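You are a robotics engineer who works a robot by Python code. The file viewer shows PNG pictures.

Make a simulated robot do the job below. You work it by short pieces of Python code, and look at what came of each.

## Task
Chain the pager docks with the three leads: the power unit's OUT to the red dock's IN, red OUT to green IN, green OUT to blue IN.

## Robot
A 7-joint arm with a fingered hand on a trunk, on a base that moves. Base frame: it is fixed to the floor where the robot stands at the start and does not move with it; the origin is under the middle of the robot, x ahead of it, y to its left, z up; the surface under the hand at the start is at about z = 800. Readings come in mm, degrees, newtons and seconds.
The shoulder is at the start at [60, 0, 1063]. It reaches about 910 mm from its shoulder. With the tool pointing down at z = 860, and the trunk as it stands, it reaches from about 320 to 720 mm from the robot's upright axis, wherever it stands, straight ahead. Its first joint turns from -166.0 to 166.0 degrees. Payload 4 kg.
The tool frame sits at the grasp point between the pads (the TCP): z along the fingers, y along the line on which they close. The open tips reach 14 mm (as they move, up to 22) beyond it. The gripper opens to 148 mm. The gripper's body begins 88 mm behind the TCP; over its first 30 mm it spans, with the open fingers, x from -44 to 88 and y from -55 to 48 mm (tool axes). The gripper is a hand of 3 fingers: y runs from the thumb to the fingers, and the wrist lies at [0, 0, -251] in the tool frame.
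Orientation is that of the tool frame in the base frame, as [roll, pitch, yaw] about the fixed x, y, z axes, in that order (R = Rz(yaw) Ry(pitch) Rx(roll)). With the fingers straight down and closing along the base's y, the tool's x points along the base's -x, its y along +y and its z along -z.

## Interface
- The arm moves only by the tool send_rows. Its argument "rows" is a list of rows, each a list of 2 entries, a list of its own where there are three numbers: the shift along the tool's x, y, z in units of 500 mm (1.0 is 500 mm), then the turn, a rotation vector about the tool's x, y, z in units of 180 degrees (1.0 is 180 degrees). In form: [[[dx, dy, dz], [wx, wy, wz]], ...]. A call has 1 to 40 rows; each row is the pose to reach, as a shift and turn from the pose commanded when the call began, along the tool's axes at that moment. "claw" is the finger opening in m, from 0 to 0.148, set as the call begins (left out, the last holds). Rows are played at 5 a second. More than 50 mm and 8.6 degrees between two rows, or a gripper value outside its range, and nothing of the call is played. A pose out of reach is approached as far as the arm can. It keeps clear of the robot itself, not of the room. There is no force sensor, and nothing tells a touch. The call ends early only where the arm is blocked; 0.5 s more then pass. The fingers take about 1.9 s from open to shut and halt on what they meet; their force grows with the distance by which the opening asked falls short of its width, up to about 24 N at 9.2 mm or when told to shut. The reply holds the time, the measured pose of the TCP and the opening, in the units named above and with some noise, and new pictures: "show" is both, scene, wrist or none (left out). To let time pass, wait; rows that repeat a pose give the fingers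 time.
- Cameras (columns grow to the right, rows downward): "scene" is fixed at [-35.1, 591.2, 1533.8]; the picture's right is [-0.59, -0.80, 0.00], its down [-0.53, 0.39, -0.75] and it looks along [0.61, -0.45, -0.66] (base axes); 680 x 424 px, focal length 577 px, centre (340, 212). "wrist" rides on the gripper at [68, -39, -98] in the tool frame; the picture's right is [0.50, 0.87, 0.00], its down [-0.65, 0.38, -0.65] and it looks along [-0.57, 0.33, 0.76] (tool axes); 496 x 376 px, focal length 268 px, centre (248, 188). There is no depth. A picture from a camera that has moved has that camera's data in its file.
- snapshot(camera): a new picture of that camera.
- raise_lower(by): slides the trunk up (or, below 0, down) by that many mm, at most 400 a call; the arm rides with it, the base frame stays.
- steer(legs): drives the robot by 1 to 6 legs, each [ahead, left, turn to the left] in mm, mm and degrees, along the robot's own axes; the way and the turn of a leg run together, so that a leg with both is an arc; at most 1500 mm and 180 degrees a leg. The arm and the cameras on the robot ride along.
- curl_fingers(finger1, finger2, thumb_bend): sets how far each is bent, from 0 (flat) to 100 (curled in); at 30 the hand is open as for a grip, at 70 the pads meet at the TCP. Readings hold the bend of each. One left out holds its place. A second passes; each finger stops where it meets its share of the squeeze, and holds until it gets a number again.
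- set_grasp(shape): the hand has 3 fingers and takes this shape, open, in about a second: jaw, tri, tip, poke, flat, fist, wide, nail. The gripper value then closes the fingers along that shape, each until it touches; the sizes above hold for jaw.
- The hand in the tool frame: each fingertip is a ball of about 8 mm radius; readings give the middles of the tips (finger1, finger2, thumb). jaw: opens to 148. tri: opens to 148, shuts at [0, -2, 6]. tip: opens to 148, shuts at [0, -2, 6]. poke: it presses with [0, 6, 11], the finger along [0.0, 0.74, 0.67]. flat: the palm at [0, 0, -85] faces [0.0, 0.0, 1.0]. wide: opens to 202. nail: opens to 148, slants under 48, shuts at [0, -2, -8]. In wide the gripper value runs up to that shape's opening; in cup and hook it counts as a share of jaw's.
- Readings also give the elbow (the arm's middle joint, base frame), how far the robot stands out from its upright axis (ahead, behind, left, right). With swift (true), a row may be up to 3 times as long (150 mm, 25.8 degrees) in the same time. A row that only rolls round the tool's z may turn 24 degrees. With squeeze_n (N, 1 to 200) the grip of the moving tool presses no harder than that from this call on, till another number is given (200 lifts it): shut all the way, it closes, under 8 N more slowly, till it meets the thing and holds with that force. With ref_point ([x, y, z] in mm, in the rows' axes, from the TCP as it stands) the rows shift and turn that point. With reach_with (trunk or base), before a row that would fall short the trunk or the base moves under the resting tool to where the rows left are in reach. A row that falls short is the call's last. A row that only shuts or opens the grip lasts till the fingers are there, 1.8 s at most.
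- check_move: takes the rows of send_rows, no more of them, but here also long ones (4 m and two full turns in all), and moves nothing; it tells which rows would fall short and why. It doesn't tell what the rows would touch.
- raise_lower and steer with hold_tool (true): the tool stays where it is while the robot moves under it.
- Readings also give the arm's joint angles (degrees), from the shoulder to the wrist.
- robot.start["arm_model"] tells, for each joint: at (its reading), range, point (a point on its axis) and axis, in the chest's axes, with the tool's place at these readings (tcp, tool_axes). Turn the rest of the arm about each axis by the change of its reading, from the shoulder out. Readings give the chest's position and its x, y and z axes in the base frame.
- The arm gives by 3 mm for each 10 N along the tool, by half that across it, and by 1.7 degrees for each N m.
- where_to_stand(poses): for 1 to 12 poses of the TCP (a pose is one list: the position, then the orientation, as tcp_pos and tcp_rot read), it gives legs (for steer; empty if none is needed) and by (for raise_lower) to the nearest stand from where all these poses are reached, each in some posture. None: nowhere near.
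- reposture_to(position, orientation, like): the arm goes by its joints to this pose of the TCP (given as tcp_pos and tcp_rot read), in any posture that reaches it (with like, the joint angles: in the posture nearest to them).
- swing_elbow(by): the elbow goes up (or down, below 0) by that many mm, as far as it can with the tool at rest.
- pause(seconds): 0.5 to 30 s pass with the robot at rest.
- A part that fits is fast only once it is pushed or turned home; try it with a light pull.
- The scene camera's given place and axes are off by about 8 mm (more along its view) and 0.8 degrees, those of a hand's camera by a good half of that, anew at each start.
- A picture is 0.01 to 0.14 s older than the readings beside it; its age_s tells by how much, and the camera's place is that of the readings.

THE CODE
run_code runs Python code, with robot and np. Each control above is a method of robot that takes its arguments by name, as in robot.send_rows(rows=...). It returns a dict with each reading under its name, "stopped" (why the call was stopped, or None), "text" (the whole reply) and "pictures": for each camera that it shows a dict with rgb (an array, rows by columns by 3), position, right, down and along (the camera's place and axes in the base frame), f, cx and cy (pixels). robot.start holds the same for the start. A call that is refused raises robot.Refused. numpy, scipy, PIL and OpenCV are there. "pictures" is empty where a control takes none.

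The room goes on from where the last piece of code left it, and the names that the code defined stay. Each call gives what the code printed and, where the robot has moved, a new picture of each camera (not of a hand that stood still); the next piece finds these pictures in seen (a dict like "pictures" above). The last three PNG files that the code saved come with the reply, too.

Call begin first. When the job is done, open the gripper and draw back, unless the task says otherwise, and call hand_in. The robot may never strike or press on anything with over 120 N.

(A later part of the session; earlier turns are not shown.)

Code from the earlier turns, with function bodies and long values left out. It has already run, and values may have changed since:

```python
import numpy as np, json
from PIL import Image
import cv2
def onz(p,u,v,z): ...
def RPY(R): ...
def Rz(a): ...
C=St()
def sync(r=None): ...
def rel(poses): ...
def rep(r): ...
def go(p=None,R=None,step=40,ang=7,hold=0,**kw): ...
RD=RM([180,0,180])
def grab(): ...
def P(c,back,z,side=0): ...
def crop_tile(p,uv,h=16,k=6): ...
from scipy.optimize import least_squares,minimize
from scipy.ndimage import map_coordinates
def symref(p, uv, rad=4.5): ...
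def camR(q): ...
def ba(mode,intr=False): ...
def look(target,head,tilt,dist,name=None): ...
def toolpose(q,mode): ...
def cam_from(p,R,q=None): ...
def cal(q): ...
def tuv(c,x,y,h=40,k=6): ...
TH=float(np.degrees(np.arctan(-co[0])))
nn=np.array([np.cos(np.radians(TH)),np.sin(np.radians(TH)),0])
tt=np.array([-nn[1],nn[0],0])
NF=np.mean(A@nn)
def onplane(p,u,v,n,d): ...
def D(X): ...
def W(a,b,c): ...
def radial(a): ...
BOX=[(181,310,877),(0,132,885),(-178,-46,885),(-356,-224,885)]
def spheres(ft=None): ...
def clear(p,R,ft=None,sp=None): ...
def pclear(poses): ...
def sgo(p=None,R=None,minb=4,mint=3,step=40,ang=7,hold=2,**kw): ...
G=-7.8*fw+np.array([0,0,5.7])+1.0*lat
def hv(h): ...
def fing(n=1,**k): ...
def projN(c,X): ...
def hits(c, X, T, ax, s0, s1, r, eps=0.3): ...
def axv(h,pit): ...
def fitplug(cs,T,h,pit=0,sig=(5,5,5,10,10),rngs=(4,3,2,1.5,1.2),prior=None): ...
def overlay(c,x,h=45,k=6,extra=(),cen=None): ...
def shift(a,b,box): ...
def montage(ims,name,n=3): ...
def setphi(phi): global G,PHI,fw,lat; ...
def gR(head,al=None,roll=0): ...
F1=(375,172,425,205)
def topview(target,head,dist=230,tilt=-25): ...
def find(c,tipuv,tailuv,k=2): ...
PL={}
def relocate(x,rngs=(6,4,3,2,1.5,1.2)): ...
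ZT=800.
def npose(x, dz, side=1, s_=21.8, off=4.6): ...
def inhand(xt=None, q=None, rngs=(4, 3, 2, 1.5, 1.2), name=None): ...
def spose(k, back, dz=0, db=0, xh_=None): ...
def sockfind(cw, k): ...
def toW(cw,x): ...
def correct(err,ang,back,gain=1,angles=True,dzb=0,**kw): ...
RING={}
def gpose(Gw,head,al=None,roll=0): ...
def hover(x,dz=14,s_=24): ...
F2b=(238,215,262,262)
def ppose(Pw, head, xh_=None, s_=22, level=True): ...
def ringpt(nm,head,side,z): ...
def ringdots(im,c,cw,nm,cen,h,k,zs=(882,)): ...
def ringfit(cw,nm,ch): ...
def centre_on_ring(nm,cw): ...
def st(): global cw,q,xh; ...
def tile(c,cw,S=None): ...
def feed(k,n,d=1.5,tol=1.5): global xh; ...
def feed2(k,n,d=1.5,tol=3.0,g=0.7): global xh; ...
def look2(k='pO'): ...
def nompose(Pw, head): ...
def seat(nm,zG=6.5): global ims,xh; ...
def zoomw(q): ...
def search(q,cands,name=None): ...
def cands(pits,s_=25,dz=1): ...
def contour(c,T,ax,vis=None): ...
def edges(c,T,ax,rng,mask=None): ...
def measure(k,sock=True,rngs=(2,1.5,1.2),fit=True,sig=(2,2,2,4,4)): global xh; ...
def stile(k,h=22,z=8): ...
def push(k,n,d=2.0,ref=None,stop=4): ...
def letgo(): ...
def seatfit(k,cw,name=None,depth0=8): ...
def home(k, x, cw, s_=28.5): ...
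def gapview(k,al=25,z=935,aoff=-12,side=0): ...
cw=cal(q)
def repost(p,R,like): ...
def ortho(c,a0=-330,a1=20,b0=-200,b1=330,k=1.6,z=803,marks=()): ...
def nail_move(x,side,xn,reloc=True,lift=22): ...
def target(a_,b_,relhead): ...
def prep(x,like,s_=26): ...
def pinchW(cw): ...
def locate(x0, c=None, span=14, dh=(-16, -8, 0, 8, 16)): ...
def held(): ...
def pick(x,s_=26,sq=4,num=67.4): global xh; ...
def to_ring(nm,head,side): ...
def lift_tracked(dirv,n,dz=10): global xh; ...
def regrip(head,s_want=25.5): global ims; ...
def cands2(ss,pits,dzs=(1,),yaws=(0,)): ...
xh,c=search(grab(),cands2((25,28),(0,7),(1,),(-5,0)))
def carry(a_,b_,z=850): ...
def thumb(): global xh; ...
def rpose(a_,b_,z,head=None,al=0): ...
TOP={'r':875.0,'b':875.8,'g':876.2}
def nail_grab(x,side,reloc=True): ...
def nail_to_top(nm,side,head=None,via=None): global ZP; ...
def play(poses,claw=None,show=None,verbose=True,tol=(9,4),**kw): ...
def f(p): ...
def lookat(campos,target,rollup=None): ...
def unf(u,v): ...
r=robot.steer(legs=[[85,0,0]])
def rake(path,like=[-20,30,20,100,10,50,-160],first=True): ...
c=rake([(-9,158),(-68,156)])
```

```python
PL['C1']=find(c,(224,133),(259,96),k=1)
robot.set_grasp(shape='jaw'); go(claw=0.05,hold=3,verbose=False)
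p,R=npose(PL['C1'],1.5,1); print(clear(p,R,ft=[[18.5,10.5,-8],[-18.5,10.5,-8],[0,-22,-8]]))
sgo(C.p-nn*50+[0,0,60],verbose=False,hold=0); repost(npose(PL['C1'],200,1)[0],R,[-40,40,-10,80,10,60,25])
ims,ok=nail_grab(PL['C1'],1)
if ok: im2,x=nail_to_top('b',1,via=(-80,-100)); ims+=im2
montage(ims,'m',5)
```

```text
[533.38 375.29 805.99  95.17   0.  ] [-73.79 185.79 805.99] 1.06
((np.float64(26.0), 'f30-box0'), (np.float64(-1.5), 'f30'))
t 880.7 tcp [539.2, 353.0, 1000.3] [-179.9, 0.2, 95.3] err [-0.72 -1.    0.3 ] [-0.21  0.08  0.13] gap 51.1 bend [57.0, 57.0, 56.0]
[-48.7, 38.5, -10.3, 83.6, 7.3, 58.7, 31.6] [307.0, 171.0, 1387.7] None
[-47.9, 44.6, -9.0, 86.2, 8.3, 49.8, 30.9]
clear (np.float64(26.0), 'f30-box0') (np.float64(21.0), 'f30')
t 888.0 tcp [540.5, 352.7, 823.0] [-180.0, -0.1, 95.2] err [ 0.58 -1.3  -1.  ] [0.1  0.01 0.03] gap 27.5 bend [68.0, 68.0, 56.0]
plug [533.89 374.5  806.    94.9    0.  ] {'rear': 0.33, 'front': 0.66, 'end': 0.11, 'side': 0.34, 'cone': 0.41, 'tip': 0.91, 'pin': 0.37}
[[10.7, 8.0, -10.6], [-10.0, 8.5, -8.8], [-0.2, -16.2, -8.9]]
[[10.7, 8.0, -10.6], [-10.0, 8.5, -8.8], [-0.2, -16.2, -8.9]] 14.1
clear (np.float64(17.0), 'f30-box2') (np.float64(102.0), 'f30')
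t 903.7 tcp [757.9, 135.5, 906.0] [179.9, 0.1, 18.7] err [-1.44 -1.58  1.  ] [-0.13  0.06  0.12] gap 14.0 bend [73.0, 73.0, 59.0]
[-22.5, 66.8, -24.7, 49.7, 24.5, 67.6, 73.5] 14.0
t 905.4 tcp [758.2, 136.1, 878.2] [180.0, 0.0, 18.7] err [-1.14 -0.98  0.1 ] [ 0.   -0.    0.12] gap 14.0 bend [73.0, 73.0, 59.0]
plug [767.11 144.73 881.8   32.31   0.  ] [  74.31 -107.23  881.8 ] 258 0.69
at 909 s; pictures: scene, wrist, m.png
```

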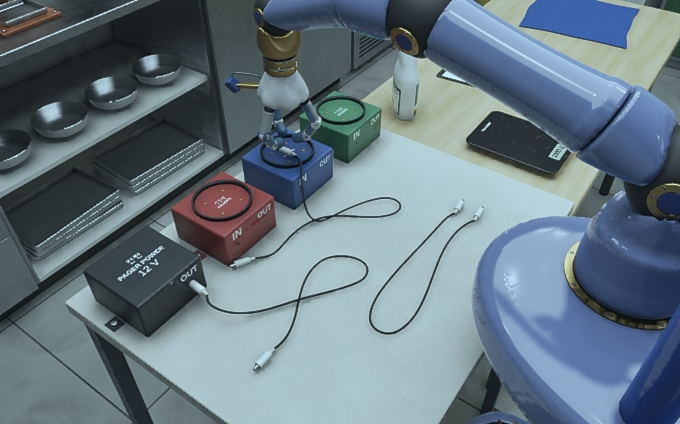

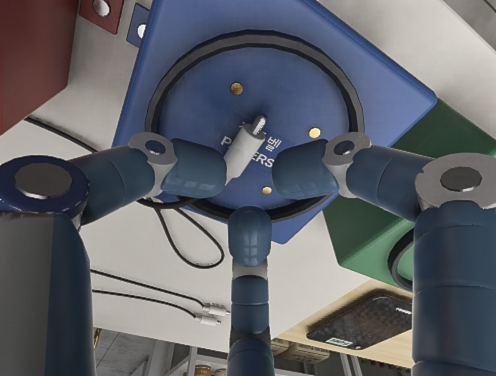

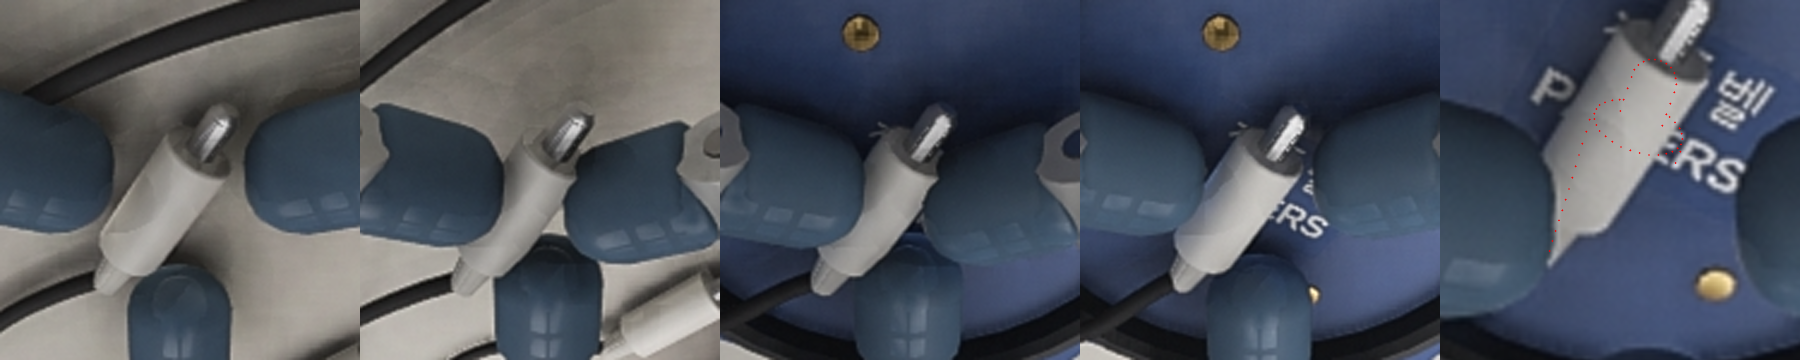

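```python
c=cal(grab()); ZP=TOP['b']+6
x=find(c,(265,115),(224,186),k=1); im0=overlay(c,x,h=45,k=4)
def ringfit2(cw,nm):
    # dark ring on a coloured top, by brightness
    im=cw['rgb'].astype(float); ch={'r':0,'g':1,'b':2}[nm]; oth=[i for i in range(3) if i!=ch]
    sat=im[...,ch]-im[...,oth].mean(2); y=RING[nm]; pts=[]; rr=np.arange(42,60,0.1); z0=TOP[nm]
    for an in np.radians(np.arange(0,360,3)):
        uv=projN(cw,W(y[0],y[1],z0+3)+np.outer(rr,np.cos(an)*nn+np.sin(an)*tt))
        if uv.min()<3 or uv[:,0].max()>493 or uv[:,1].max()>373: continue
        s_=map_coordinates(sat,[uv[:,1]-.5,uv[:,0]-.5],order=1); b_=map_coordinates(im.max(2),[uv[:,1]-.5,uv[:,0]-.5],order=1)
        if s_[:10].min()<18: continue
        low=np.where(s_<s_[:10].mean()/2)[0]
        if len(low)<25 or b_[low[0]+5:low[0]+25].max()>80: continue
        pts.append(('in',uv[low[0]])); 
        if s_[-8:].min()>18: pts.append(('out',uv[np.where(s_<s_[-8:].mean()/2)[0][-1]]))
    def f(p):
        o=[]
        for k,uv in pts:
            r1=np.linalg.norm(D(onz(cw,*uv,p[2]))[:2]-p[:2]); r2=np.linalg.norm(D(onz(cw,*uv,p[2]+5.8))[:2]-p[:2])
            o.append(max(r1,r2)-48.65 if k=='in' else min(r1,r2)-52.7)
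        return np.array(o+[(p[2]-z0)/2])
    r=least_squares(f,[y[0],y[1],z0],loss='soft_l1',f_scale=.3); print('ring',len(pts),r.x,np.sqrt(np.mean(r.fun**2))); return r.x
rf=ringfit2(c,'b')
def prep_top(x,nm,s_=24,like=[-5,45,25,90,130,-25,35]):
    z=TOP[nm]+7.5; Gw=x[:3]-hv(x[3])*s_; Gw[2]=z
    sgo(C.p+[0,0,50],verbose=False,hold=0,minb=0); sgo(C.p-nn*70+[0,0,50],verbose=False,hold=0)
    robot.set_grasp(shape='jaw'); go(claw=0.021,hold=3,verbose=False,squeeze_n=200)
    repost(*gpose(Gw-nn*50+[0,0,125],x[3]),like)
    fing(2,thumb_bend=0,finger1=63.5,finger2=63.5)
    sgo(*gpose(Gw+[0,0,50],x[3]),verbose=False,hold=0); r=sgo(*gpose(Gw+[0,0,16],x[3]),minb=-2,step=12); print(r['joint angles'],r['elbow'])
    return relocate(x,rngs=(3,2,1.5,1.2))
x,c=prep_top(x,'b'); rf=ringfit2(c,'b'); montage([im0,overlay(c,x,h=45,k=4)],'m',2)
```

```text
[777.48 149.17 881.8   20.48   0.  ] [  85.55 -106.32  881.8 ] 1.4
ring 131 [  65.77 -112.96  876.52] 1.286854913845765
t 918.0 tcp [711.1, 125.8, 1018.2] [-141.9, -0.3, -69.6] err [1.03 0.04 0.61] [-0.25 -0.2  -0.08] gap 20.8 bend [65.0, 64.0, 64.0]
[14.9, 29.9, 30.4, 111.4, 123.1, -7.8, 41.0] [339.3, -32.8, 1424.4] None
fingers [63.0, 63.0, 14.0] [[17.4, 10.1, 5.4], [-18.3, 9.1, 5.4], [0.1, -115.1, -16.2]] 113.9
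clear (np.float64(4.2), 'f30-box2') (np.float64(89.2), 'f30')
t 922.6 tcp [757.0, 142.0, 909.6] [-141.9, -0.3, -69.5] err [-0.46  0.31  1.01] [-0.25 -0.2   0.02] gap 116.7 bend [63.0, 63.0, 14.0]
[-9.1, 45.8, 2.1, 100.7, 129.9, 6.2, 41.0] [409.2, 45.5, 1355.5]
plug [777.59 148.6  881.79  19.62   0.  ] {'rear': 0.53, 'front': 0.47, 'end': 0.41, 'side': 0.17, 'root': 1.08, 'cone': 0.66, 'tip': 0.15, 'pin': 0.17}
ring 133 [  65.99 -112.34  875.31] 0.8727172930445938
at 923 s; pictures: scene, wrist, m.png
```

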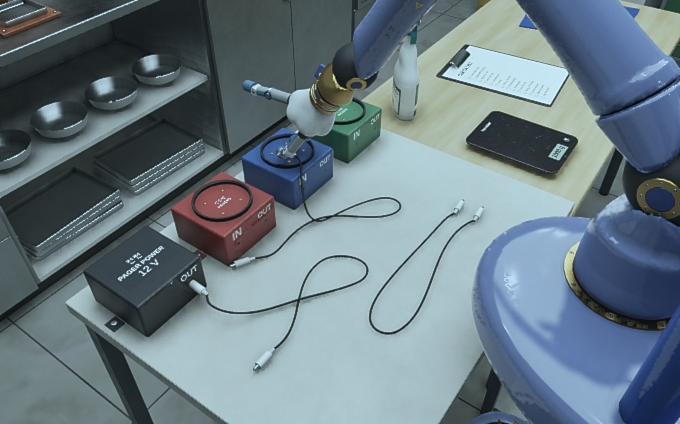

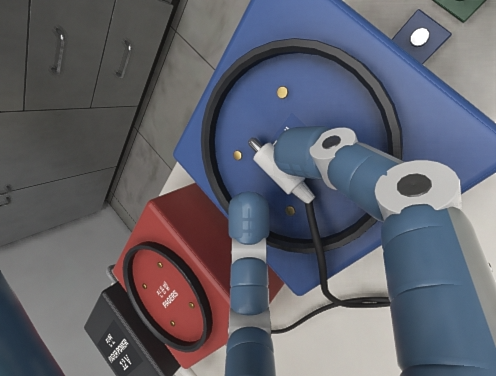

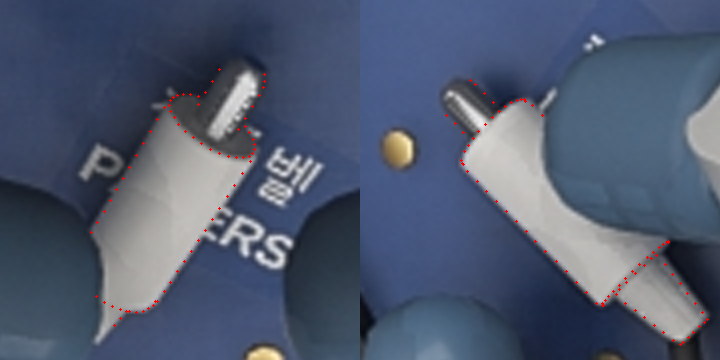

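```python
import inspect
names=[k for k,v in globals().items() if callable(v) and getattr(v,'__module__',None) in (None,'__main__',globals().get('__name__')) and not k.startswith('_')]
s_=robot.snapshot(camera='scene'); print(s_.keys())
p=s_['pictures']['scene']; Image.fromarray(cv2.resize(p['rgb'],None,fx=2,fy=2,interpolation=cv2.INTER_CUBIC)).save('scene.png')
w_=robot.snapshot(camera='wrist'); p=w_['pictures']['wrist']; Image.fromarray(cv2.resize(p['rgb'],None,fx=2,fy=2,interpolation=cv2.INTER_CUBIC)).save('wrist.png')
```

```text
dict_keys(['stopped', 'text', 'taken', 'pictures'])
at 923 s; pictures: scene.png, wrist.png
```

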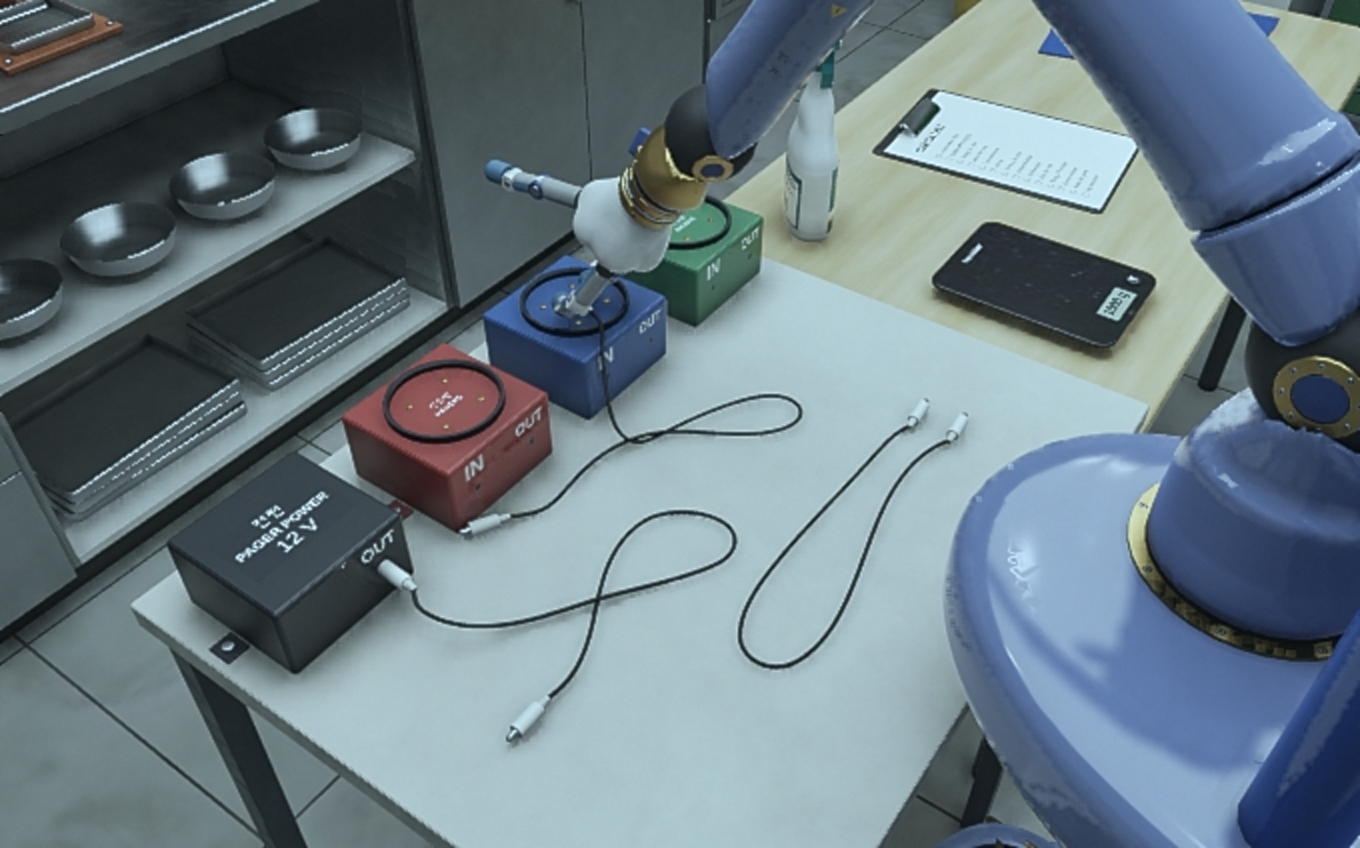

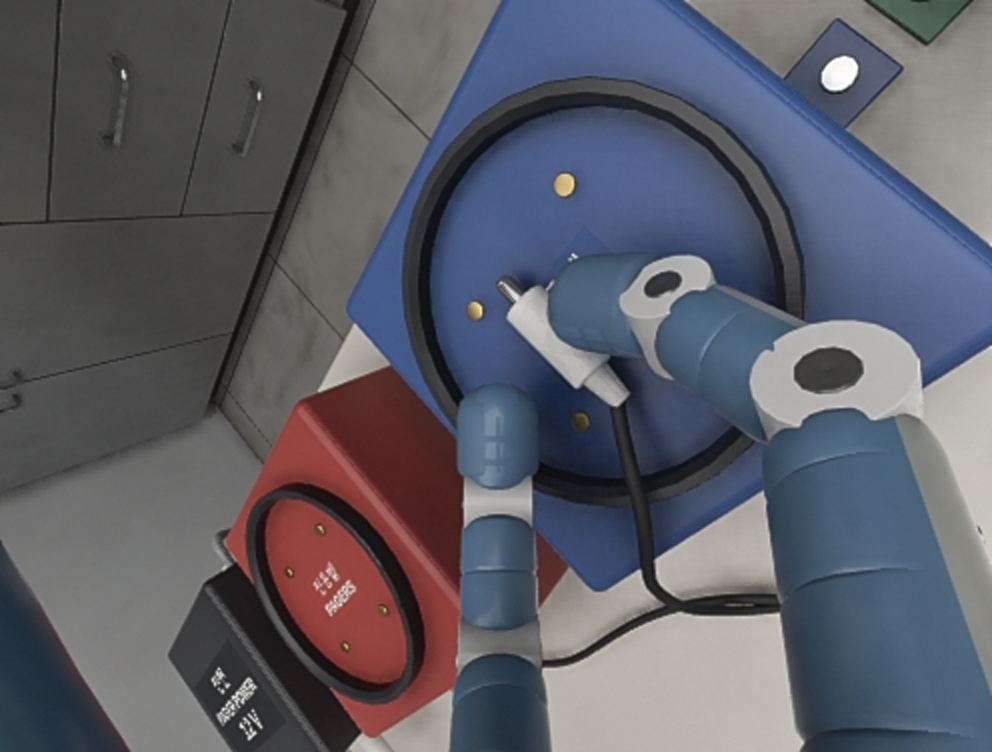

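```python
RING['b']=np.array([66,-112.5,881.6,50.8]); TOP['b']=875.6
def pick2(x,nm,s_=24,sq=5,num=68.5):
    global xh
    hd=x[3]; Gw=x[:3]-hv(hd)*s_; Gw[2]=TOP[nm]+7.5
    sgo(*gpose(Gw+[0,0,6.5],hd),minb=-12,step=4,verbose=False,squeeze_n=200)
    q=grab()
    cc=cal(q); xw,e=fitplug([cc],x[:3],hd,0,sig=(3,3,.1,3,.1),rngs=(3,2,1.5,1.2))
    d=xw[:3]-hv(hd)*s_-(cc['tp']+cc['tR']@G); d[2]=0; d=np.clip(d,-2,2); print('trim',d@hv(hd),d@hv(hd+90)); Gw=Gw+d*0.7
    go(*gpose(Gw+[0,0,5],hd),step=4,verbose=False,hold=0)
    fing(1,finger1=65.3,finger2=65.3); go(hold=1,squeeze_n=sq,verbose=False); q0=grab(); ims=[zoomw(q0)]
    for dz in np.arange(4.0,-0.1,-0.4):
        go(*gpose(Gw+[0,0,dz],hd),verbose=False,hold=1); q=grab()
        sh=[shift(q0,q,b) for b in(F1,F2b)]
        if np.nanmax(np.abs(sh))>0.45: break
    print('touch',round(dz,1),cal(q)['tp']-C.p,*sh)
    xh=np.array([*(gR(0)@G+[s_+1,0,-4.5]),0,0])
    for i in range(3):
        r=fing(1,finger1=num,finger2=num)
        if held()[0]<26.0 and i>0: break
    q=grab(); xh,c=inhand(xh,q); ims.append(zoomw(q))
    r=go(C.p+[0,0,8],step=2,hold=1,verbose=False); print(r['fingertips'][:2])
    q=grab(); xh,c=inhand(xh,q); ims.append(zoomw(q))
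    return ims
ims=pick2(x,'b'); montage(ims,'m'); print(held(),D(C.p))
```

```text
trim 0.5764275436450613 -1.6044752645522034
fingers [65.0, 65.0, 14.0] [[14.4, 9.3, 5.5], [-15.0, 7.5, 6.2], [-0.3, -118.4, -19.6]] 114.7
touch 0.4 [-0.66  0.3   2.11] [-3.98  2.01] [1.74 1.21]
fingers [67.0, 66.0, 15.0] [[12.5, 7.2, 6.7], [-12.9, 7.4, 5.9], [0.3, -116.9, -18.8]] 112.1
fingers [67.0, 66.0, 8.0] [[11.0, 6.1, 7.6], [-13.5, 7.3, 6.3], [0.2, -119.7, -19.6]] 113.7
in hand: tip rel. pinch [24.33 -0.8  -3.87] yaw,pitch [-0.47 -0.41] {'rear': 0.6, 'front': 0.53, 'end': 0.13, 'side': 0.34, 'root': 0.96, 'cone': 0.69, 'pin': 0.32}
[[11.1, 5.8, 6.1], [-13.1, 9.2, 8.4]]
in hand: tip rel. pinch [24.03  0.61 -6.57] yaw,pitch [ 4.4  -1.82] {'rear': 0.47, 'front': 0.39, 'end': 0.27, 'side': 0.14, 'root': 1.0, 'cone': 0.53, 'tip': 0.18, 'pin': 0.16}
(np.float64(24.2), np.float64(-1.0)) [  64.54 -108.4   900.79]
at 940 s; pictures: scene, wrist, m.png
```

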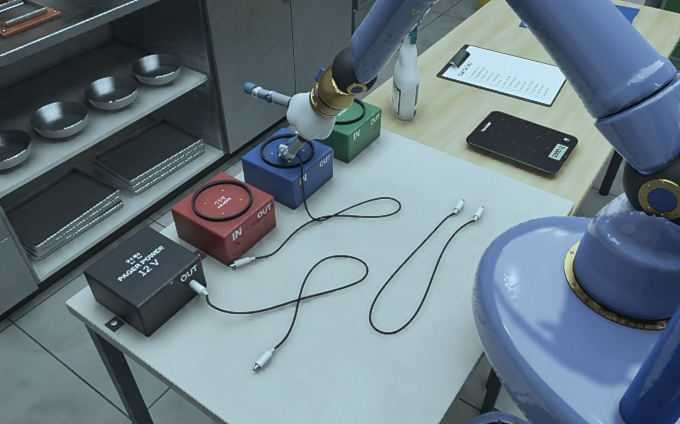

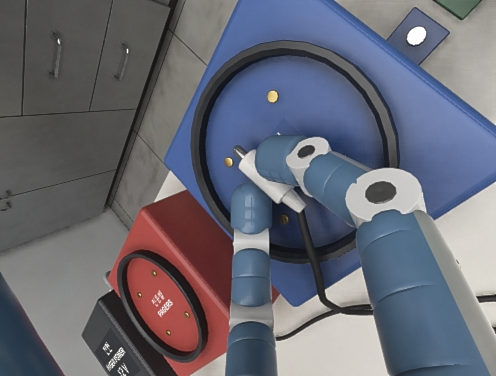

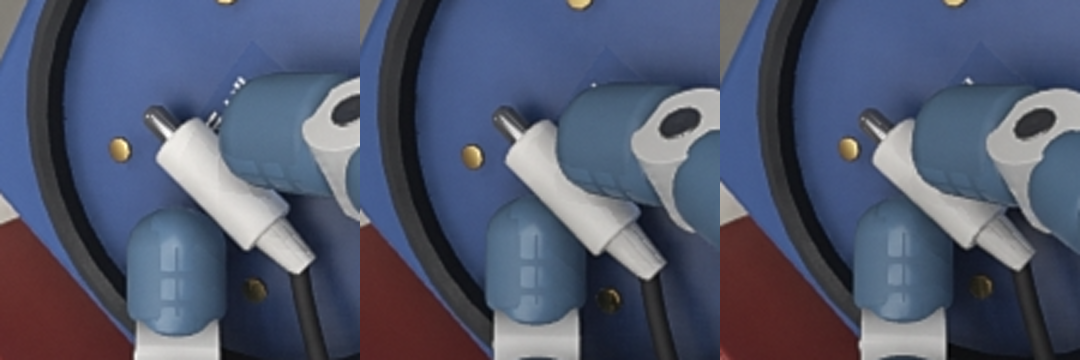

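```python
ims=[]
r=go(C.p+[0,0,6]-nn*2+tt*2,step=2,hold=1,verbose=False); print(held()); st()
r=go(C.p+[0,0,4]+tt*20,step=4,hold=1,verbose=False); print(held()); st()
print(D(pinchW(cw)), D(ringpt('b',TH,1,RING['b'][2]+20)))
montage(ims,'m')
```

```text
(np.float64(21.1), np.float64(-0.6499999999999995))
tips [  60.69 -104.83  896.62] [[9.9, 6.3, 5.9], [-11.2, 9.3, 7.7]]
in hand: tip rel. pinch [26.07  0.62 -6.75] yaw,pitch [ 2.07 -6.04] {'rear': 0.44, 'end': 0.27, 'side': 1.27, 'root': 0.96, 'cone': 0.6, 'pin': 0.22}
(np.float64(21.1), np.float64(-0.6499999999999995))
tips [ 60.72 -85.44 901.94] [[9.9, 6.3, 5.9], [-11.2, 9.3, 7.7]]
in hand: tip rel. pinch [26.56 -3.72 -2.81] yaw,pitch [ 1.08 -7.95] {'rear': 0.03, 'front': 1.1, 'end': 0.39, 'side': 1.01, 'root': 0.4, 'cone': 0.52, 'tip': 0.39, 'pin': 1.4}
[ 60.72 -85.44 901.94] [ 66.  -61.7 901.6]
at 944 s; pictures: scene, wrist, m.png
```

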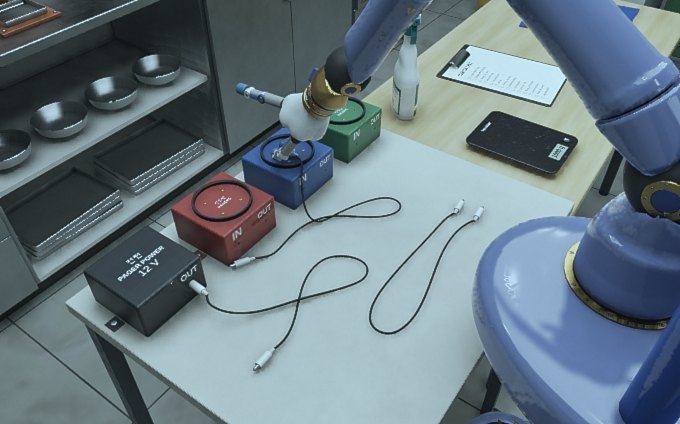

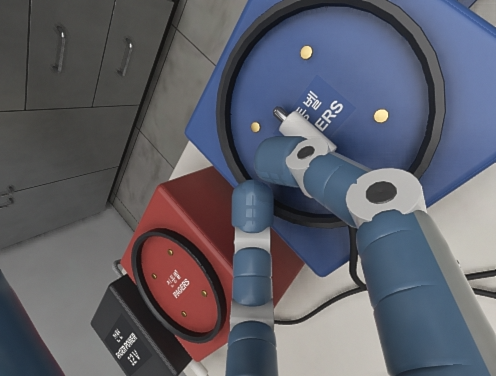

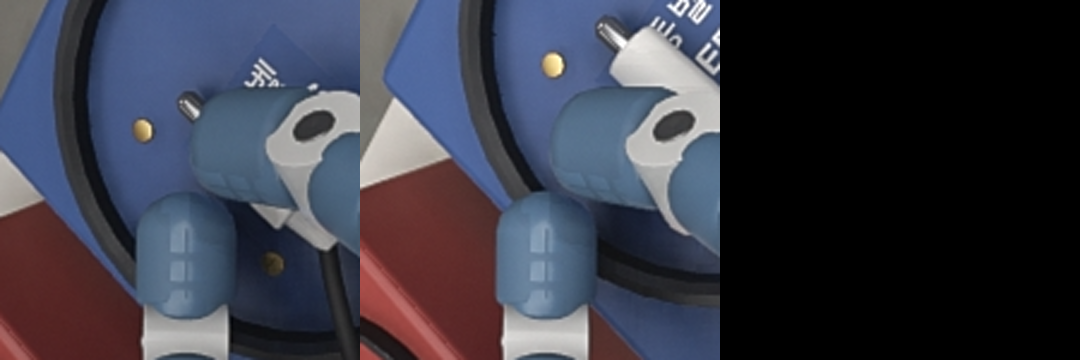

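```python
print(BOX,ZT,NF)
sgo(C.p+[0,0,45],verbose=False,hold=0,minb=0); sgo(C.p-nn*70+[0,0,50],verbose=False,hold=0)
robot.set_grasp(shape='nail'); go(claw=0.027,hold=3,verbose=False,squeeze_n=200)
p,R=npose(x,0,1); p[2]=TOP['b']+110; p=p-nn*40
repost(p,R,[-10,50,0,70,0,60,60])
p,R=npose(x,0,1); p[2]=TOP['b']+45
r=sgo(p,R); print(r['joint angles'])
c=cal(grab()); Image.fromarray(cv2.resize(c['rgb'],None,fx=2,fy=2,interpolation=cv2.INTER_CUBIC)).save('w.png')
```

```text
[(181, 310, 877), (0, 132, 885), (-178, -46, 885), (-356, -224, 885)] 800.0 698.9393538552396
t 952.6 tcp [721.1, 123.9, 987.1] [-179.9, -0.2, 19.8] err [ 0.41 -0.3   1.5 ] [ 0.16 -0.15  0.18] gap 26.9 bend [68.0, 68.0, 56.0]
[-19.7, 50.2, -14.3, 65.2, 12.0, 65.8, 75.7] [412.7, 85.1, 1337.9] None
clear (np.float64(32.6), 'f30-box2') (np.float64(117.6), 'f30')
t 953.7 tcp [759.2, 136.9, 919.8] [179.9, 0.1, 19.7] err [ 0.6  -0.05 -0.8 ] [-0.13  0.06  0.08] gap 26.9 bend [68.0, 68.0, 56.0]
[-18.0, 64.3, -13.3, 49.6, 13.0, 67.3, 77.2]
at 954 s; pictures: scene, wrist, w.png
```

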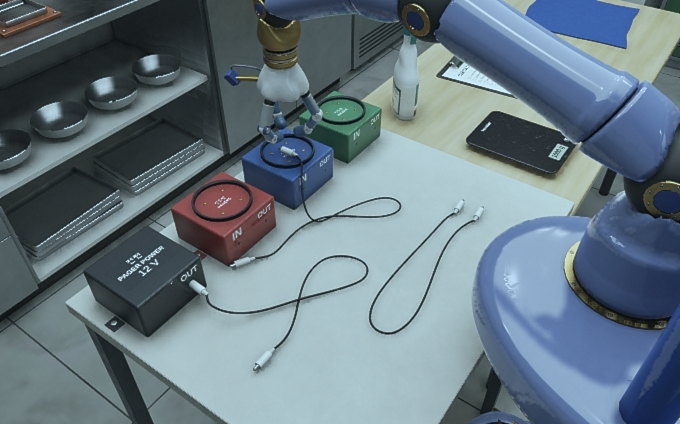

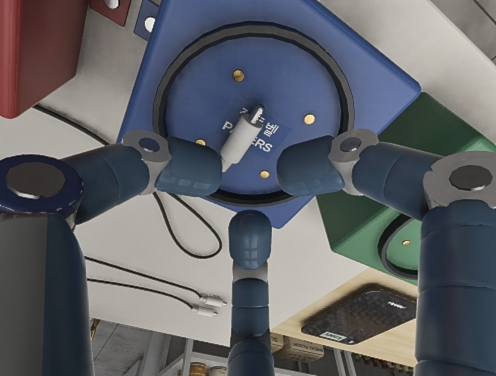

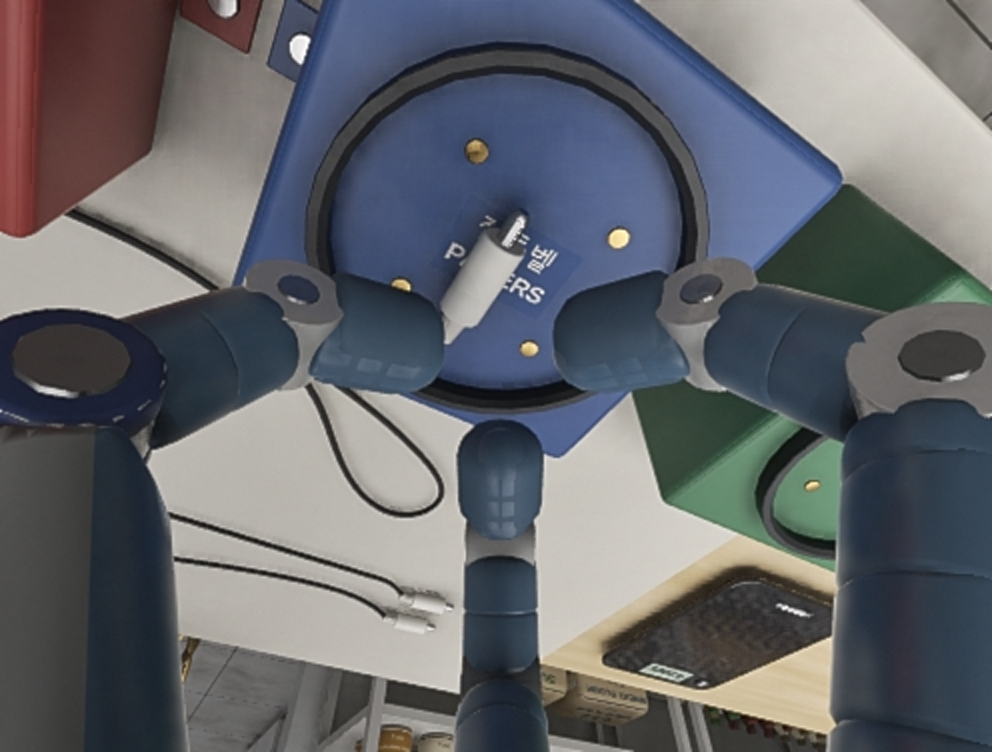

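```python
ZP=TOP['b']+6
x=find(c,(522,213),(447,343)); ims=[cv2.resize(overlay(c,x),(360,360))]
def npz(x,zs,dz,side=1):
    p,R=npose(x,0,side); p[2]=zs+dz; return p,R
def nail_top_grab(x,zs,side=1):
    ims=[]
    go(*npz(x,zs,22,side),step=15,hold=2,verbose=False)
    x2,c=relocate(x,rngs=(3,2,1.5,1.2)); ims.append(cv2.resize(overlay(c,x2),(360,360))); x=np.array([*(x[:2]+x2[:2])/2,zs+6,(x[3]+x2[3])/2,0])
    go(*npz(x,zs,6,side),step=10,verbose=False); go(*npz(x,zs,1.5,side),hold=1,step=3); ims.append(zoomw(grab()))
    r=go(claw=0.0,squeeze_n=5,hold=6,verbose=False); print(r['fingertips'])
    r=go(C.p+[0,0,24],step=8,hold=1,verbose=False); print(r['fingertips'],r['finger_gap']); ims.append(zoomw(grab()))
    return ims,r['finger_gap']>9
print(D(x[:3]),x[3])
assert abs(x[3]-20)<25
i2,ok=nail_top_grab(x,TOP['b']); montage(ims+i2,'m',4); print(ok)
```

```text
[776.13 147.37 881.6   20.36   0.01] [  83.7  -107.59  881.6 ] 1.4
[  83.7  -107.59  881.6 ] 20.357145668136873
plug [776.16 148.2  881.59  20.28   0.02] {'rear': 0.57, 'front': 0.71, 'end': 0.42, 'side': 0.42, 'cone': 0.08, 'tip': 1.07, 'pin': 0.96}
t 956.8 tcp [756.8, 135.8, 877.2] [-179.9, -0.3, 20.3] err [-0.5 -0.1  0.1] [ 0.2  -0.25 -0.02] gap 26.9 bend [68.0, 68.0, 56.0]
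[[13.9, 6.4, -8.9], [-12.2, 7.1, -8.5], [0.5, -15.9, -9.3]]
[[13.9, 6.4, -8.9], [-12.2, 7.1, -8.5], [0.5, -15.9, -9.3]] 16.3
True
at 961 s; pictures: scene, wrist, m.png
```

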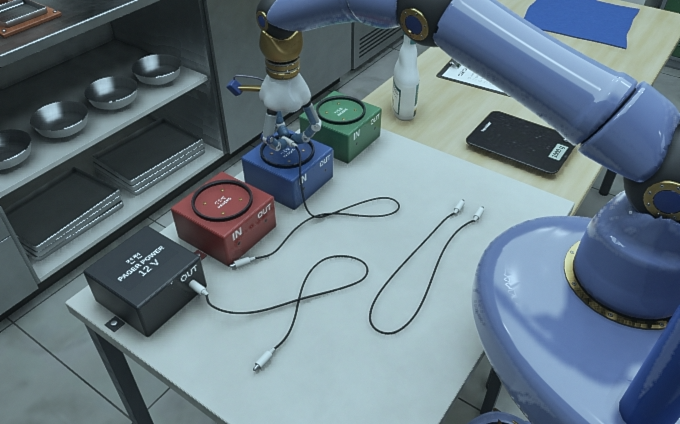

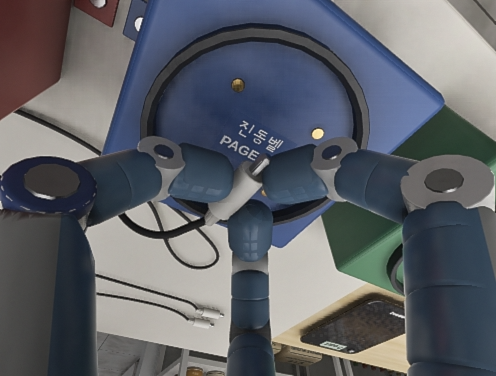

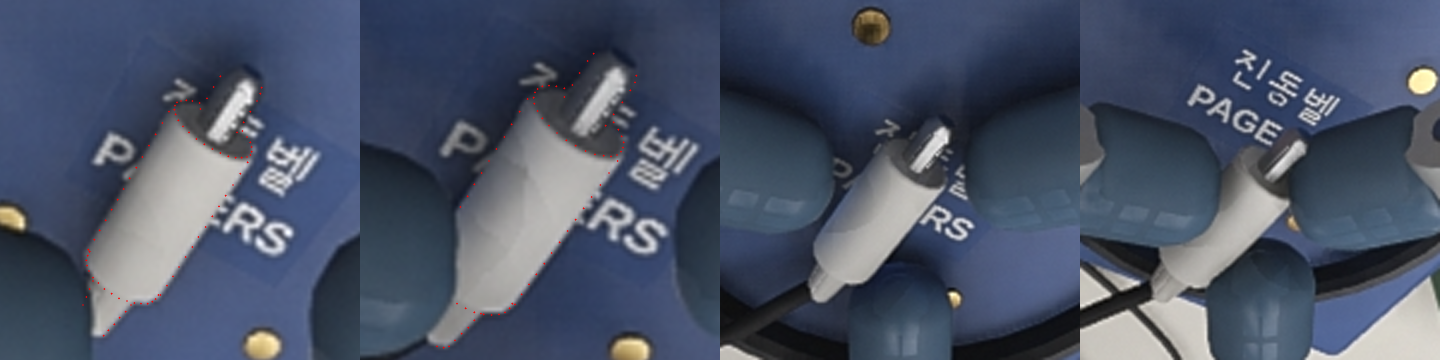

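```python
HC=TH+45
def npR(head,side=1): return Rz(head-90*side-90)@RD
r=sgo(W(-45,-100,905),npR(TH+10),step=15,ang=5,hold=0,verbose=False)
r=sgo(W(-45,60,905),npR(HC),step=18,ang=5,hold=0,verbose=False)
r=sgo(W(-20,160,905),npR(HC),step=18,ang=5,hold=2); print(r['joint angles'],r['finger_gap'])
c=cal(grab()); Image.fromarray(ortho(c,a0=-41,a1=90,b0=121,b1=281,k=6,z=875)).save('map.png')
```

```text
clear (np.float64(17.0), 'f30-box1') (np.float64(102.0), 'f30')
t 966.6 tcp [593.0, 367.1, 903.9] [179.8, 0.0, 63.6] err [ 0.42 -0.88 -1.1 ] [-0.09 -0.18  0.02] gap 15.0 bend [72.0, 72.0, 59.0]
[-41.4, 54.4, -3.5, 71.4, 3.3, 54.3, 63.9] 15.0
at 967 s; pictures: scene, wrist, map.png
```

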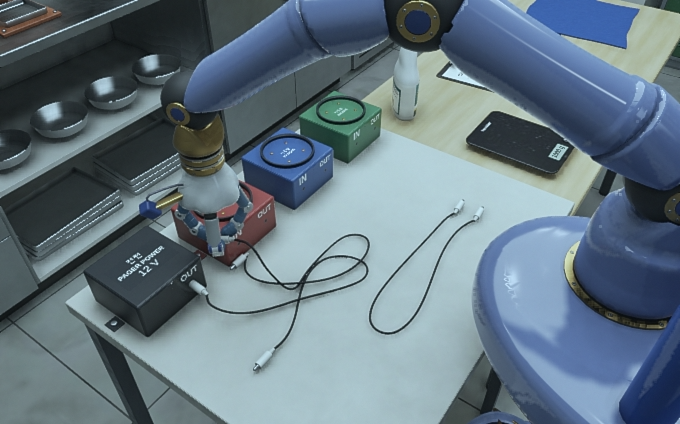

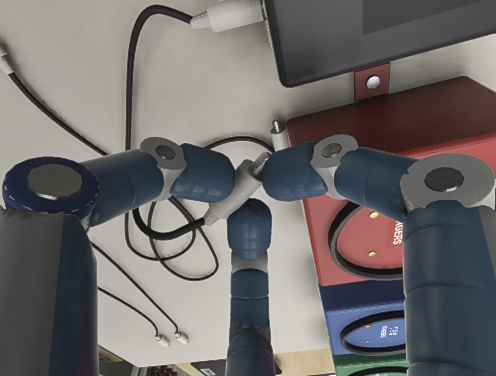

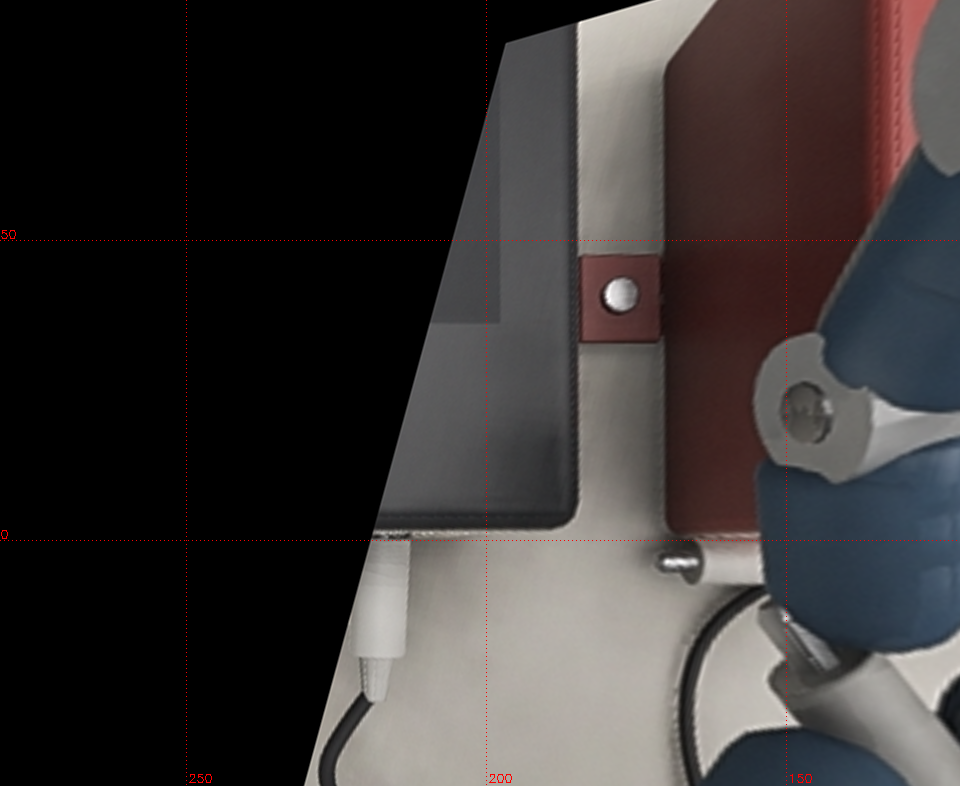

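```python
c1=c
r=sgo(W(-20,125,912),npR(HC),step=15,ang=5,hold=2,verbose=False); c2=cal(grab())
r=sgo(W(20,205,912),npR(HC),step=15,ang=5,hold=2,verbose=False); c3=cal(grab()); print(r['finger_gap'],r['joint angles'])
for cc in (c1,c2,c3): print(D(cc['position']))
def enh(im): return np.clip((im.astype(float)-20)*2,0,255).astype(np.uint8)
tl=[]
for cc in (c1,c2,c3):
    d=dict(cc); d['rgb']=enh(cc['rgb']); tl.append(ortho(d,a0=-19,a1=90,b0=171,b1=251,k=6,z=875))
montage(tl,'map')
```

```text
15.0 [-43.5, 65.1, -3.6, 48.2, 3.4, 66.8, 67.1]
[ -0.95 232.77 992.75]
[  -1.43  198.06 1001.45]
[  38.33  278.77 1000.87]
at 970 s; pictures: scene, wrist, map.png
```

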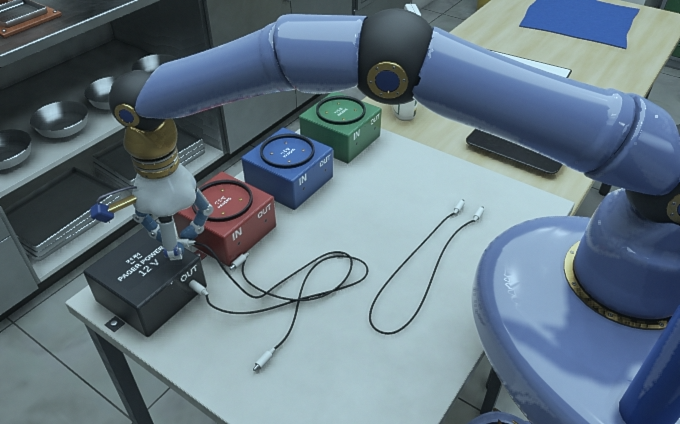

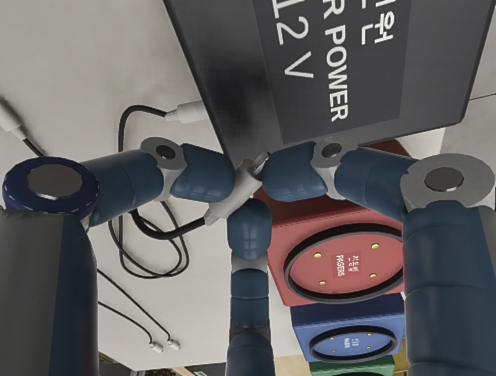

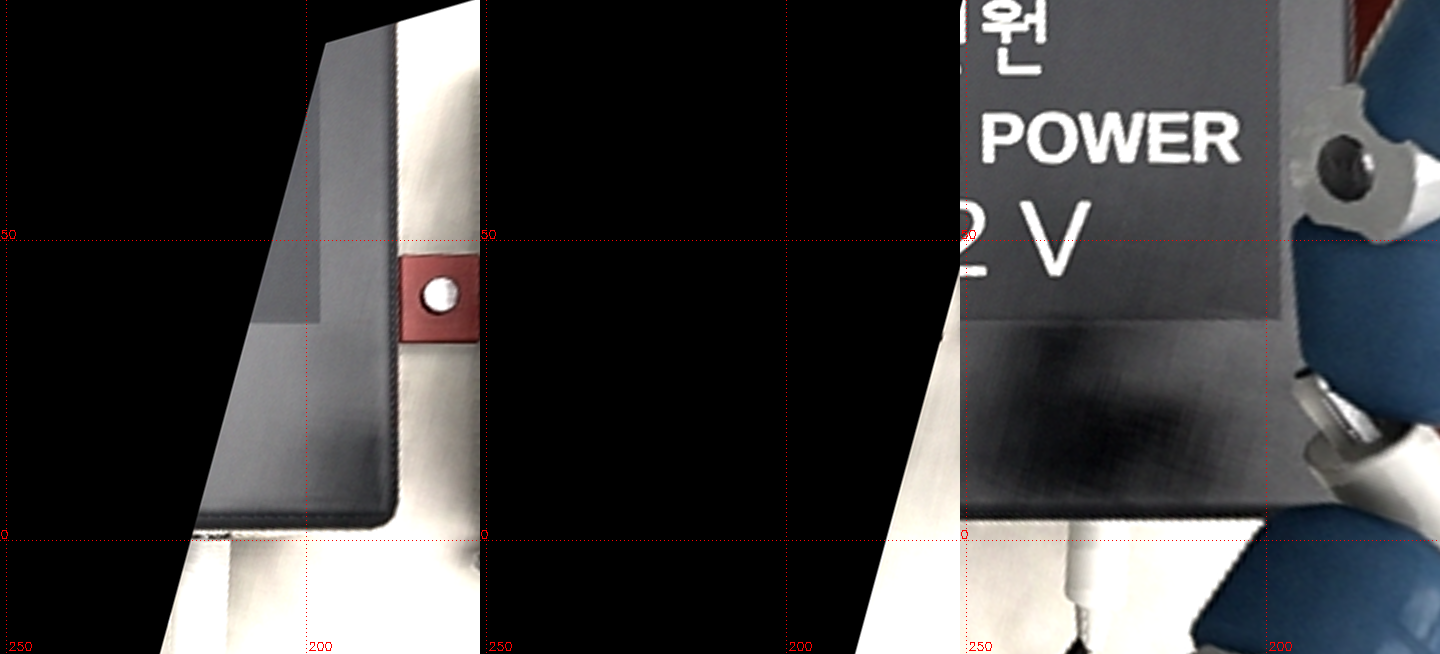

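```python
ZC=874.8; TOP['p']=ZC; CN=W(2.2,183.8,ZC); uC=hv(HC); lC=hv(HC+90)
def cpos(X): d=np.array(X)-CN; return np.array([d@uC,d@lC,d[2]])
def place_corner(dtip=55,side=1,lat=0,dh=0):
    global ZP
    xt=np.array([*(CN+uC*dtip+lC*lat+[0,0,6]),HC+dh,0])
    r=sgo(*npz(xt,ZC,25,side),step=12,ang=5,hold=1); print(r['joint angles'],r['finger_gap'])
    go(*npz(xt,ZC,7,side),step=8,verbose=False); go(*npz(xt,ZC,2.0,side),step=3,hold=1); ims=[zoomw(grab())]
    go(claw=0.021,squeeze_n=200,hold=4,verbose=False); ims.append(zoomw(grab()))
    go(claw=0.027,hold=3,verbose=False); ims.append(zoomw(grab()))
    go(C.p+[0,0,24],step=6,hold=1,verbose=False)
    ZP=ZC+6; x,c=relocate(xt); ims.append(cv2.resize(overlay(c,x),(360,360))); print('corner frame',cpos(x[:3]),x[3]-HC)
    return ims,x
ims,x=place_corner(); montage(ims,'m',4)
```

```text
clear (np.float64(19.8), 'f30-box0') (np.float64(96.8), 'f150')
t 971.2 tcp [625.1, 425.2, 900.3] [180.0, 0.0, 63.6] err [ 0.17 -0.1   0.5 ] [-0.   -0.    0.02] gap 15.0 bend [72.0, 72.0, 59.0]
[-42.8, 68.6, -3.5, 43.4, 3.4, 68.1, 66.7] 15.0
t 973.0 tcp [625.1, 426.3, 877.6] [179.7, -0.1, 63.5] err [0.17 1.   0.8 ] [-0.04 -0.31 -0.08] gap 15.1 bend [72.0, 73.0, 59.0]
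plug [631.06 444.17 880.81  58.6   -0.01] {'rear': 0.74, 'front': 0.6, 'side': 0.6, 'cone': 0.74, 'tip': 0.71, 'pin': 0.72}
corner frame [52.83 -1.7   6.01] -4.975341299401499
at 978 s; pictures: scene, wrist, m.png
```

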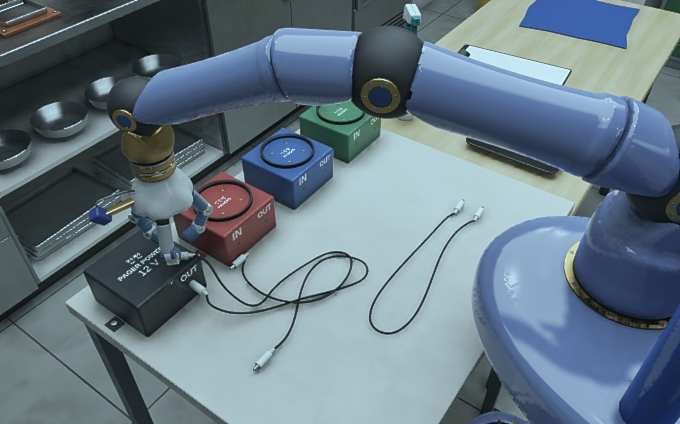

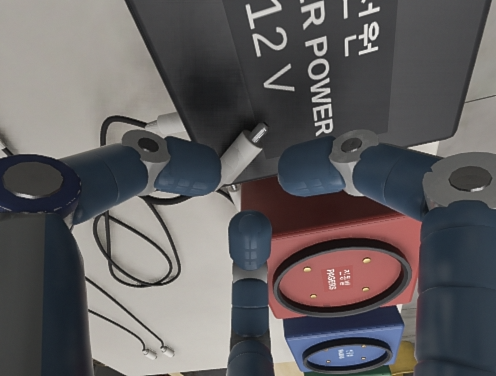

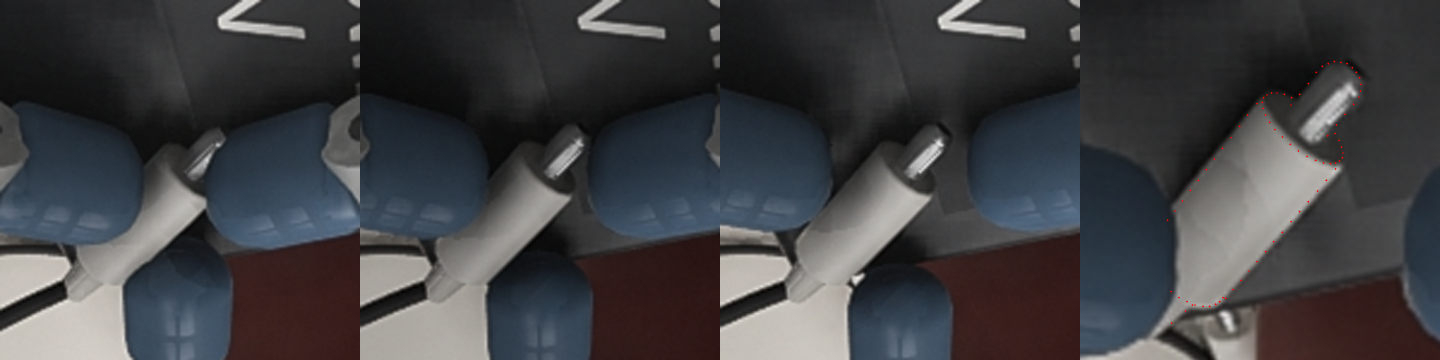

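```python
BOX=[(183,310,875),(0,132,882),(-178,-46,882),(-356,-224,883)]
AC=50
def cpose(d,lat,z,al=None,dh=0): return gpose(CN+uC*d+lC*lat+[0,0,z],HC+dh,AC if al is None else al)
def redclear(p,R,ft):
    best=(1e9,'')
    for c_,r_,nm in spheres(ft):
        X=D(p+R@c_); d1=np.linalg.norm([max(-X[0],X[0]-132,0),max(-X[1],X[1]-133,0),max(X[2]-875,0)])-r_
        d2=np.hypot(np.hypot(X[0]-65.8,X[1]-67.5)-50.8,max(X[2]-879,0))-r_-2
        if min(d1,d2)<best[0]: best=(round(min(d1,d2),1),nm)
    return best
ft=[[15,8.6,6],[-15,8.6,6],[0,-25,6]]
for al in (45,50,55,60):
    print(al,[redclear(*cpose(d,0,z,al),ft) for d,z in((26,8),(5,8),(2,2))])
def prep_corner(x,s_=28,like=[-20,40,-30,95,-100,-30,-30]):
    Gw=x[:3]-hv(x[3])*s_; Gw[2]=ZC+8
    sgo(C.p+[0,0,45],verbose=False,hold=0,minb=0); sgo(C.p-uC*60+[0,0,50],verbose=False,hold=0)
    robot.set_grasp(shape='jaw'); go(claw=0.021,hold=3,verbose=False,squeeze_n=200)
    return Gw
Gw=prep_corner(x); print(C.last['joint angles'])
p,R=gpose(Gw-uC*30+[0,0,110],x[3],AC); print(p,RPY(R))
print(robot.check_move(rows=rel([(p,R)]))['text'][:700])
```

```text
45 [(np.float64(14.3), 'f30'), (np.float64(7.5), 'f30'), (np.float64(1.1), 'f30')]
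50 [(np.float64(10.7), 'f30'), (np.float64(4.8), 'f30'), (np.float64(-1.5), 'f30')]
55 [(np.float64(6.7), 'f30'), (np.float64(2.1), 'f30'), (np.float64(-4.2), 'f30')]
60 [(np.float64(2.8), 'f30'), (np.float64(-0.4), 'f30'), (np.float64(-6.7), 'f30')]
[-41.5, 48.6, -3.9, 65.4, 3.1, 66.0, 64.1]
[ 603.47  393.95 1002.44] [-130.     0.   -31.4]
every row is in reach
fingertips at the last pose, as now bent (base frame): [[617.0, 385.0, 992.0], [589.0, 402.0, 992.0], [612.0, 409.0, 1013.0]]
at 984 s; pictures: scene, wrist
```

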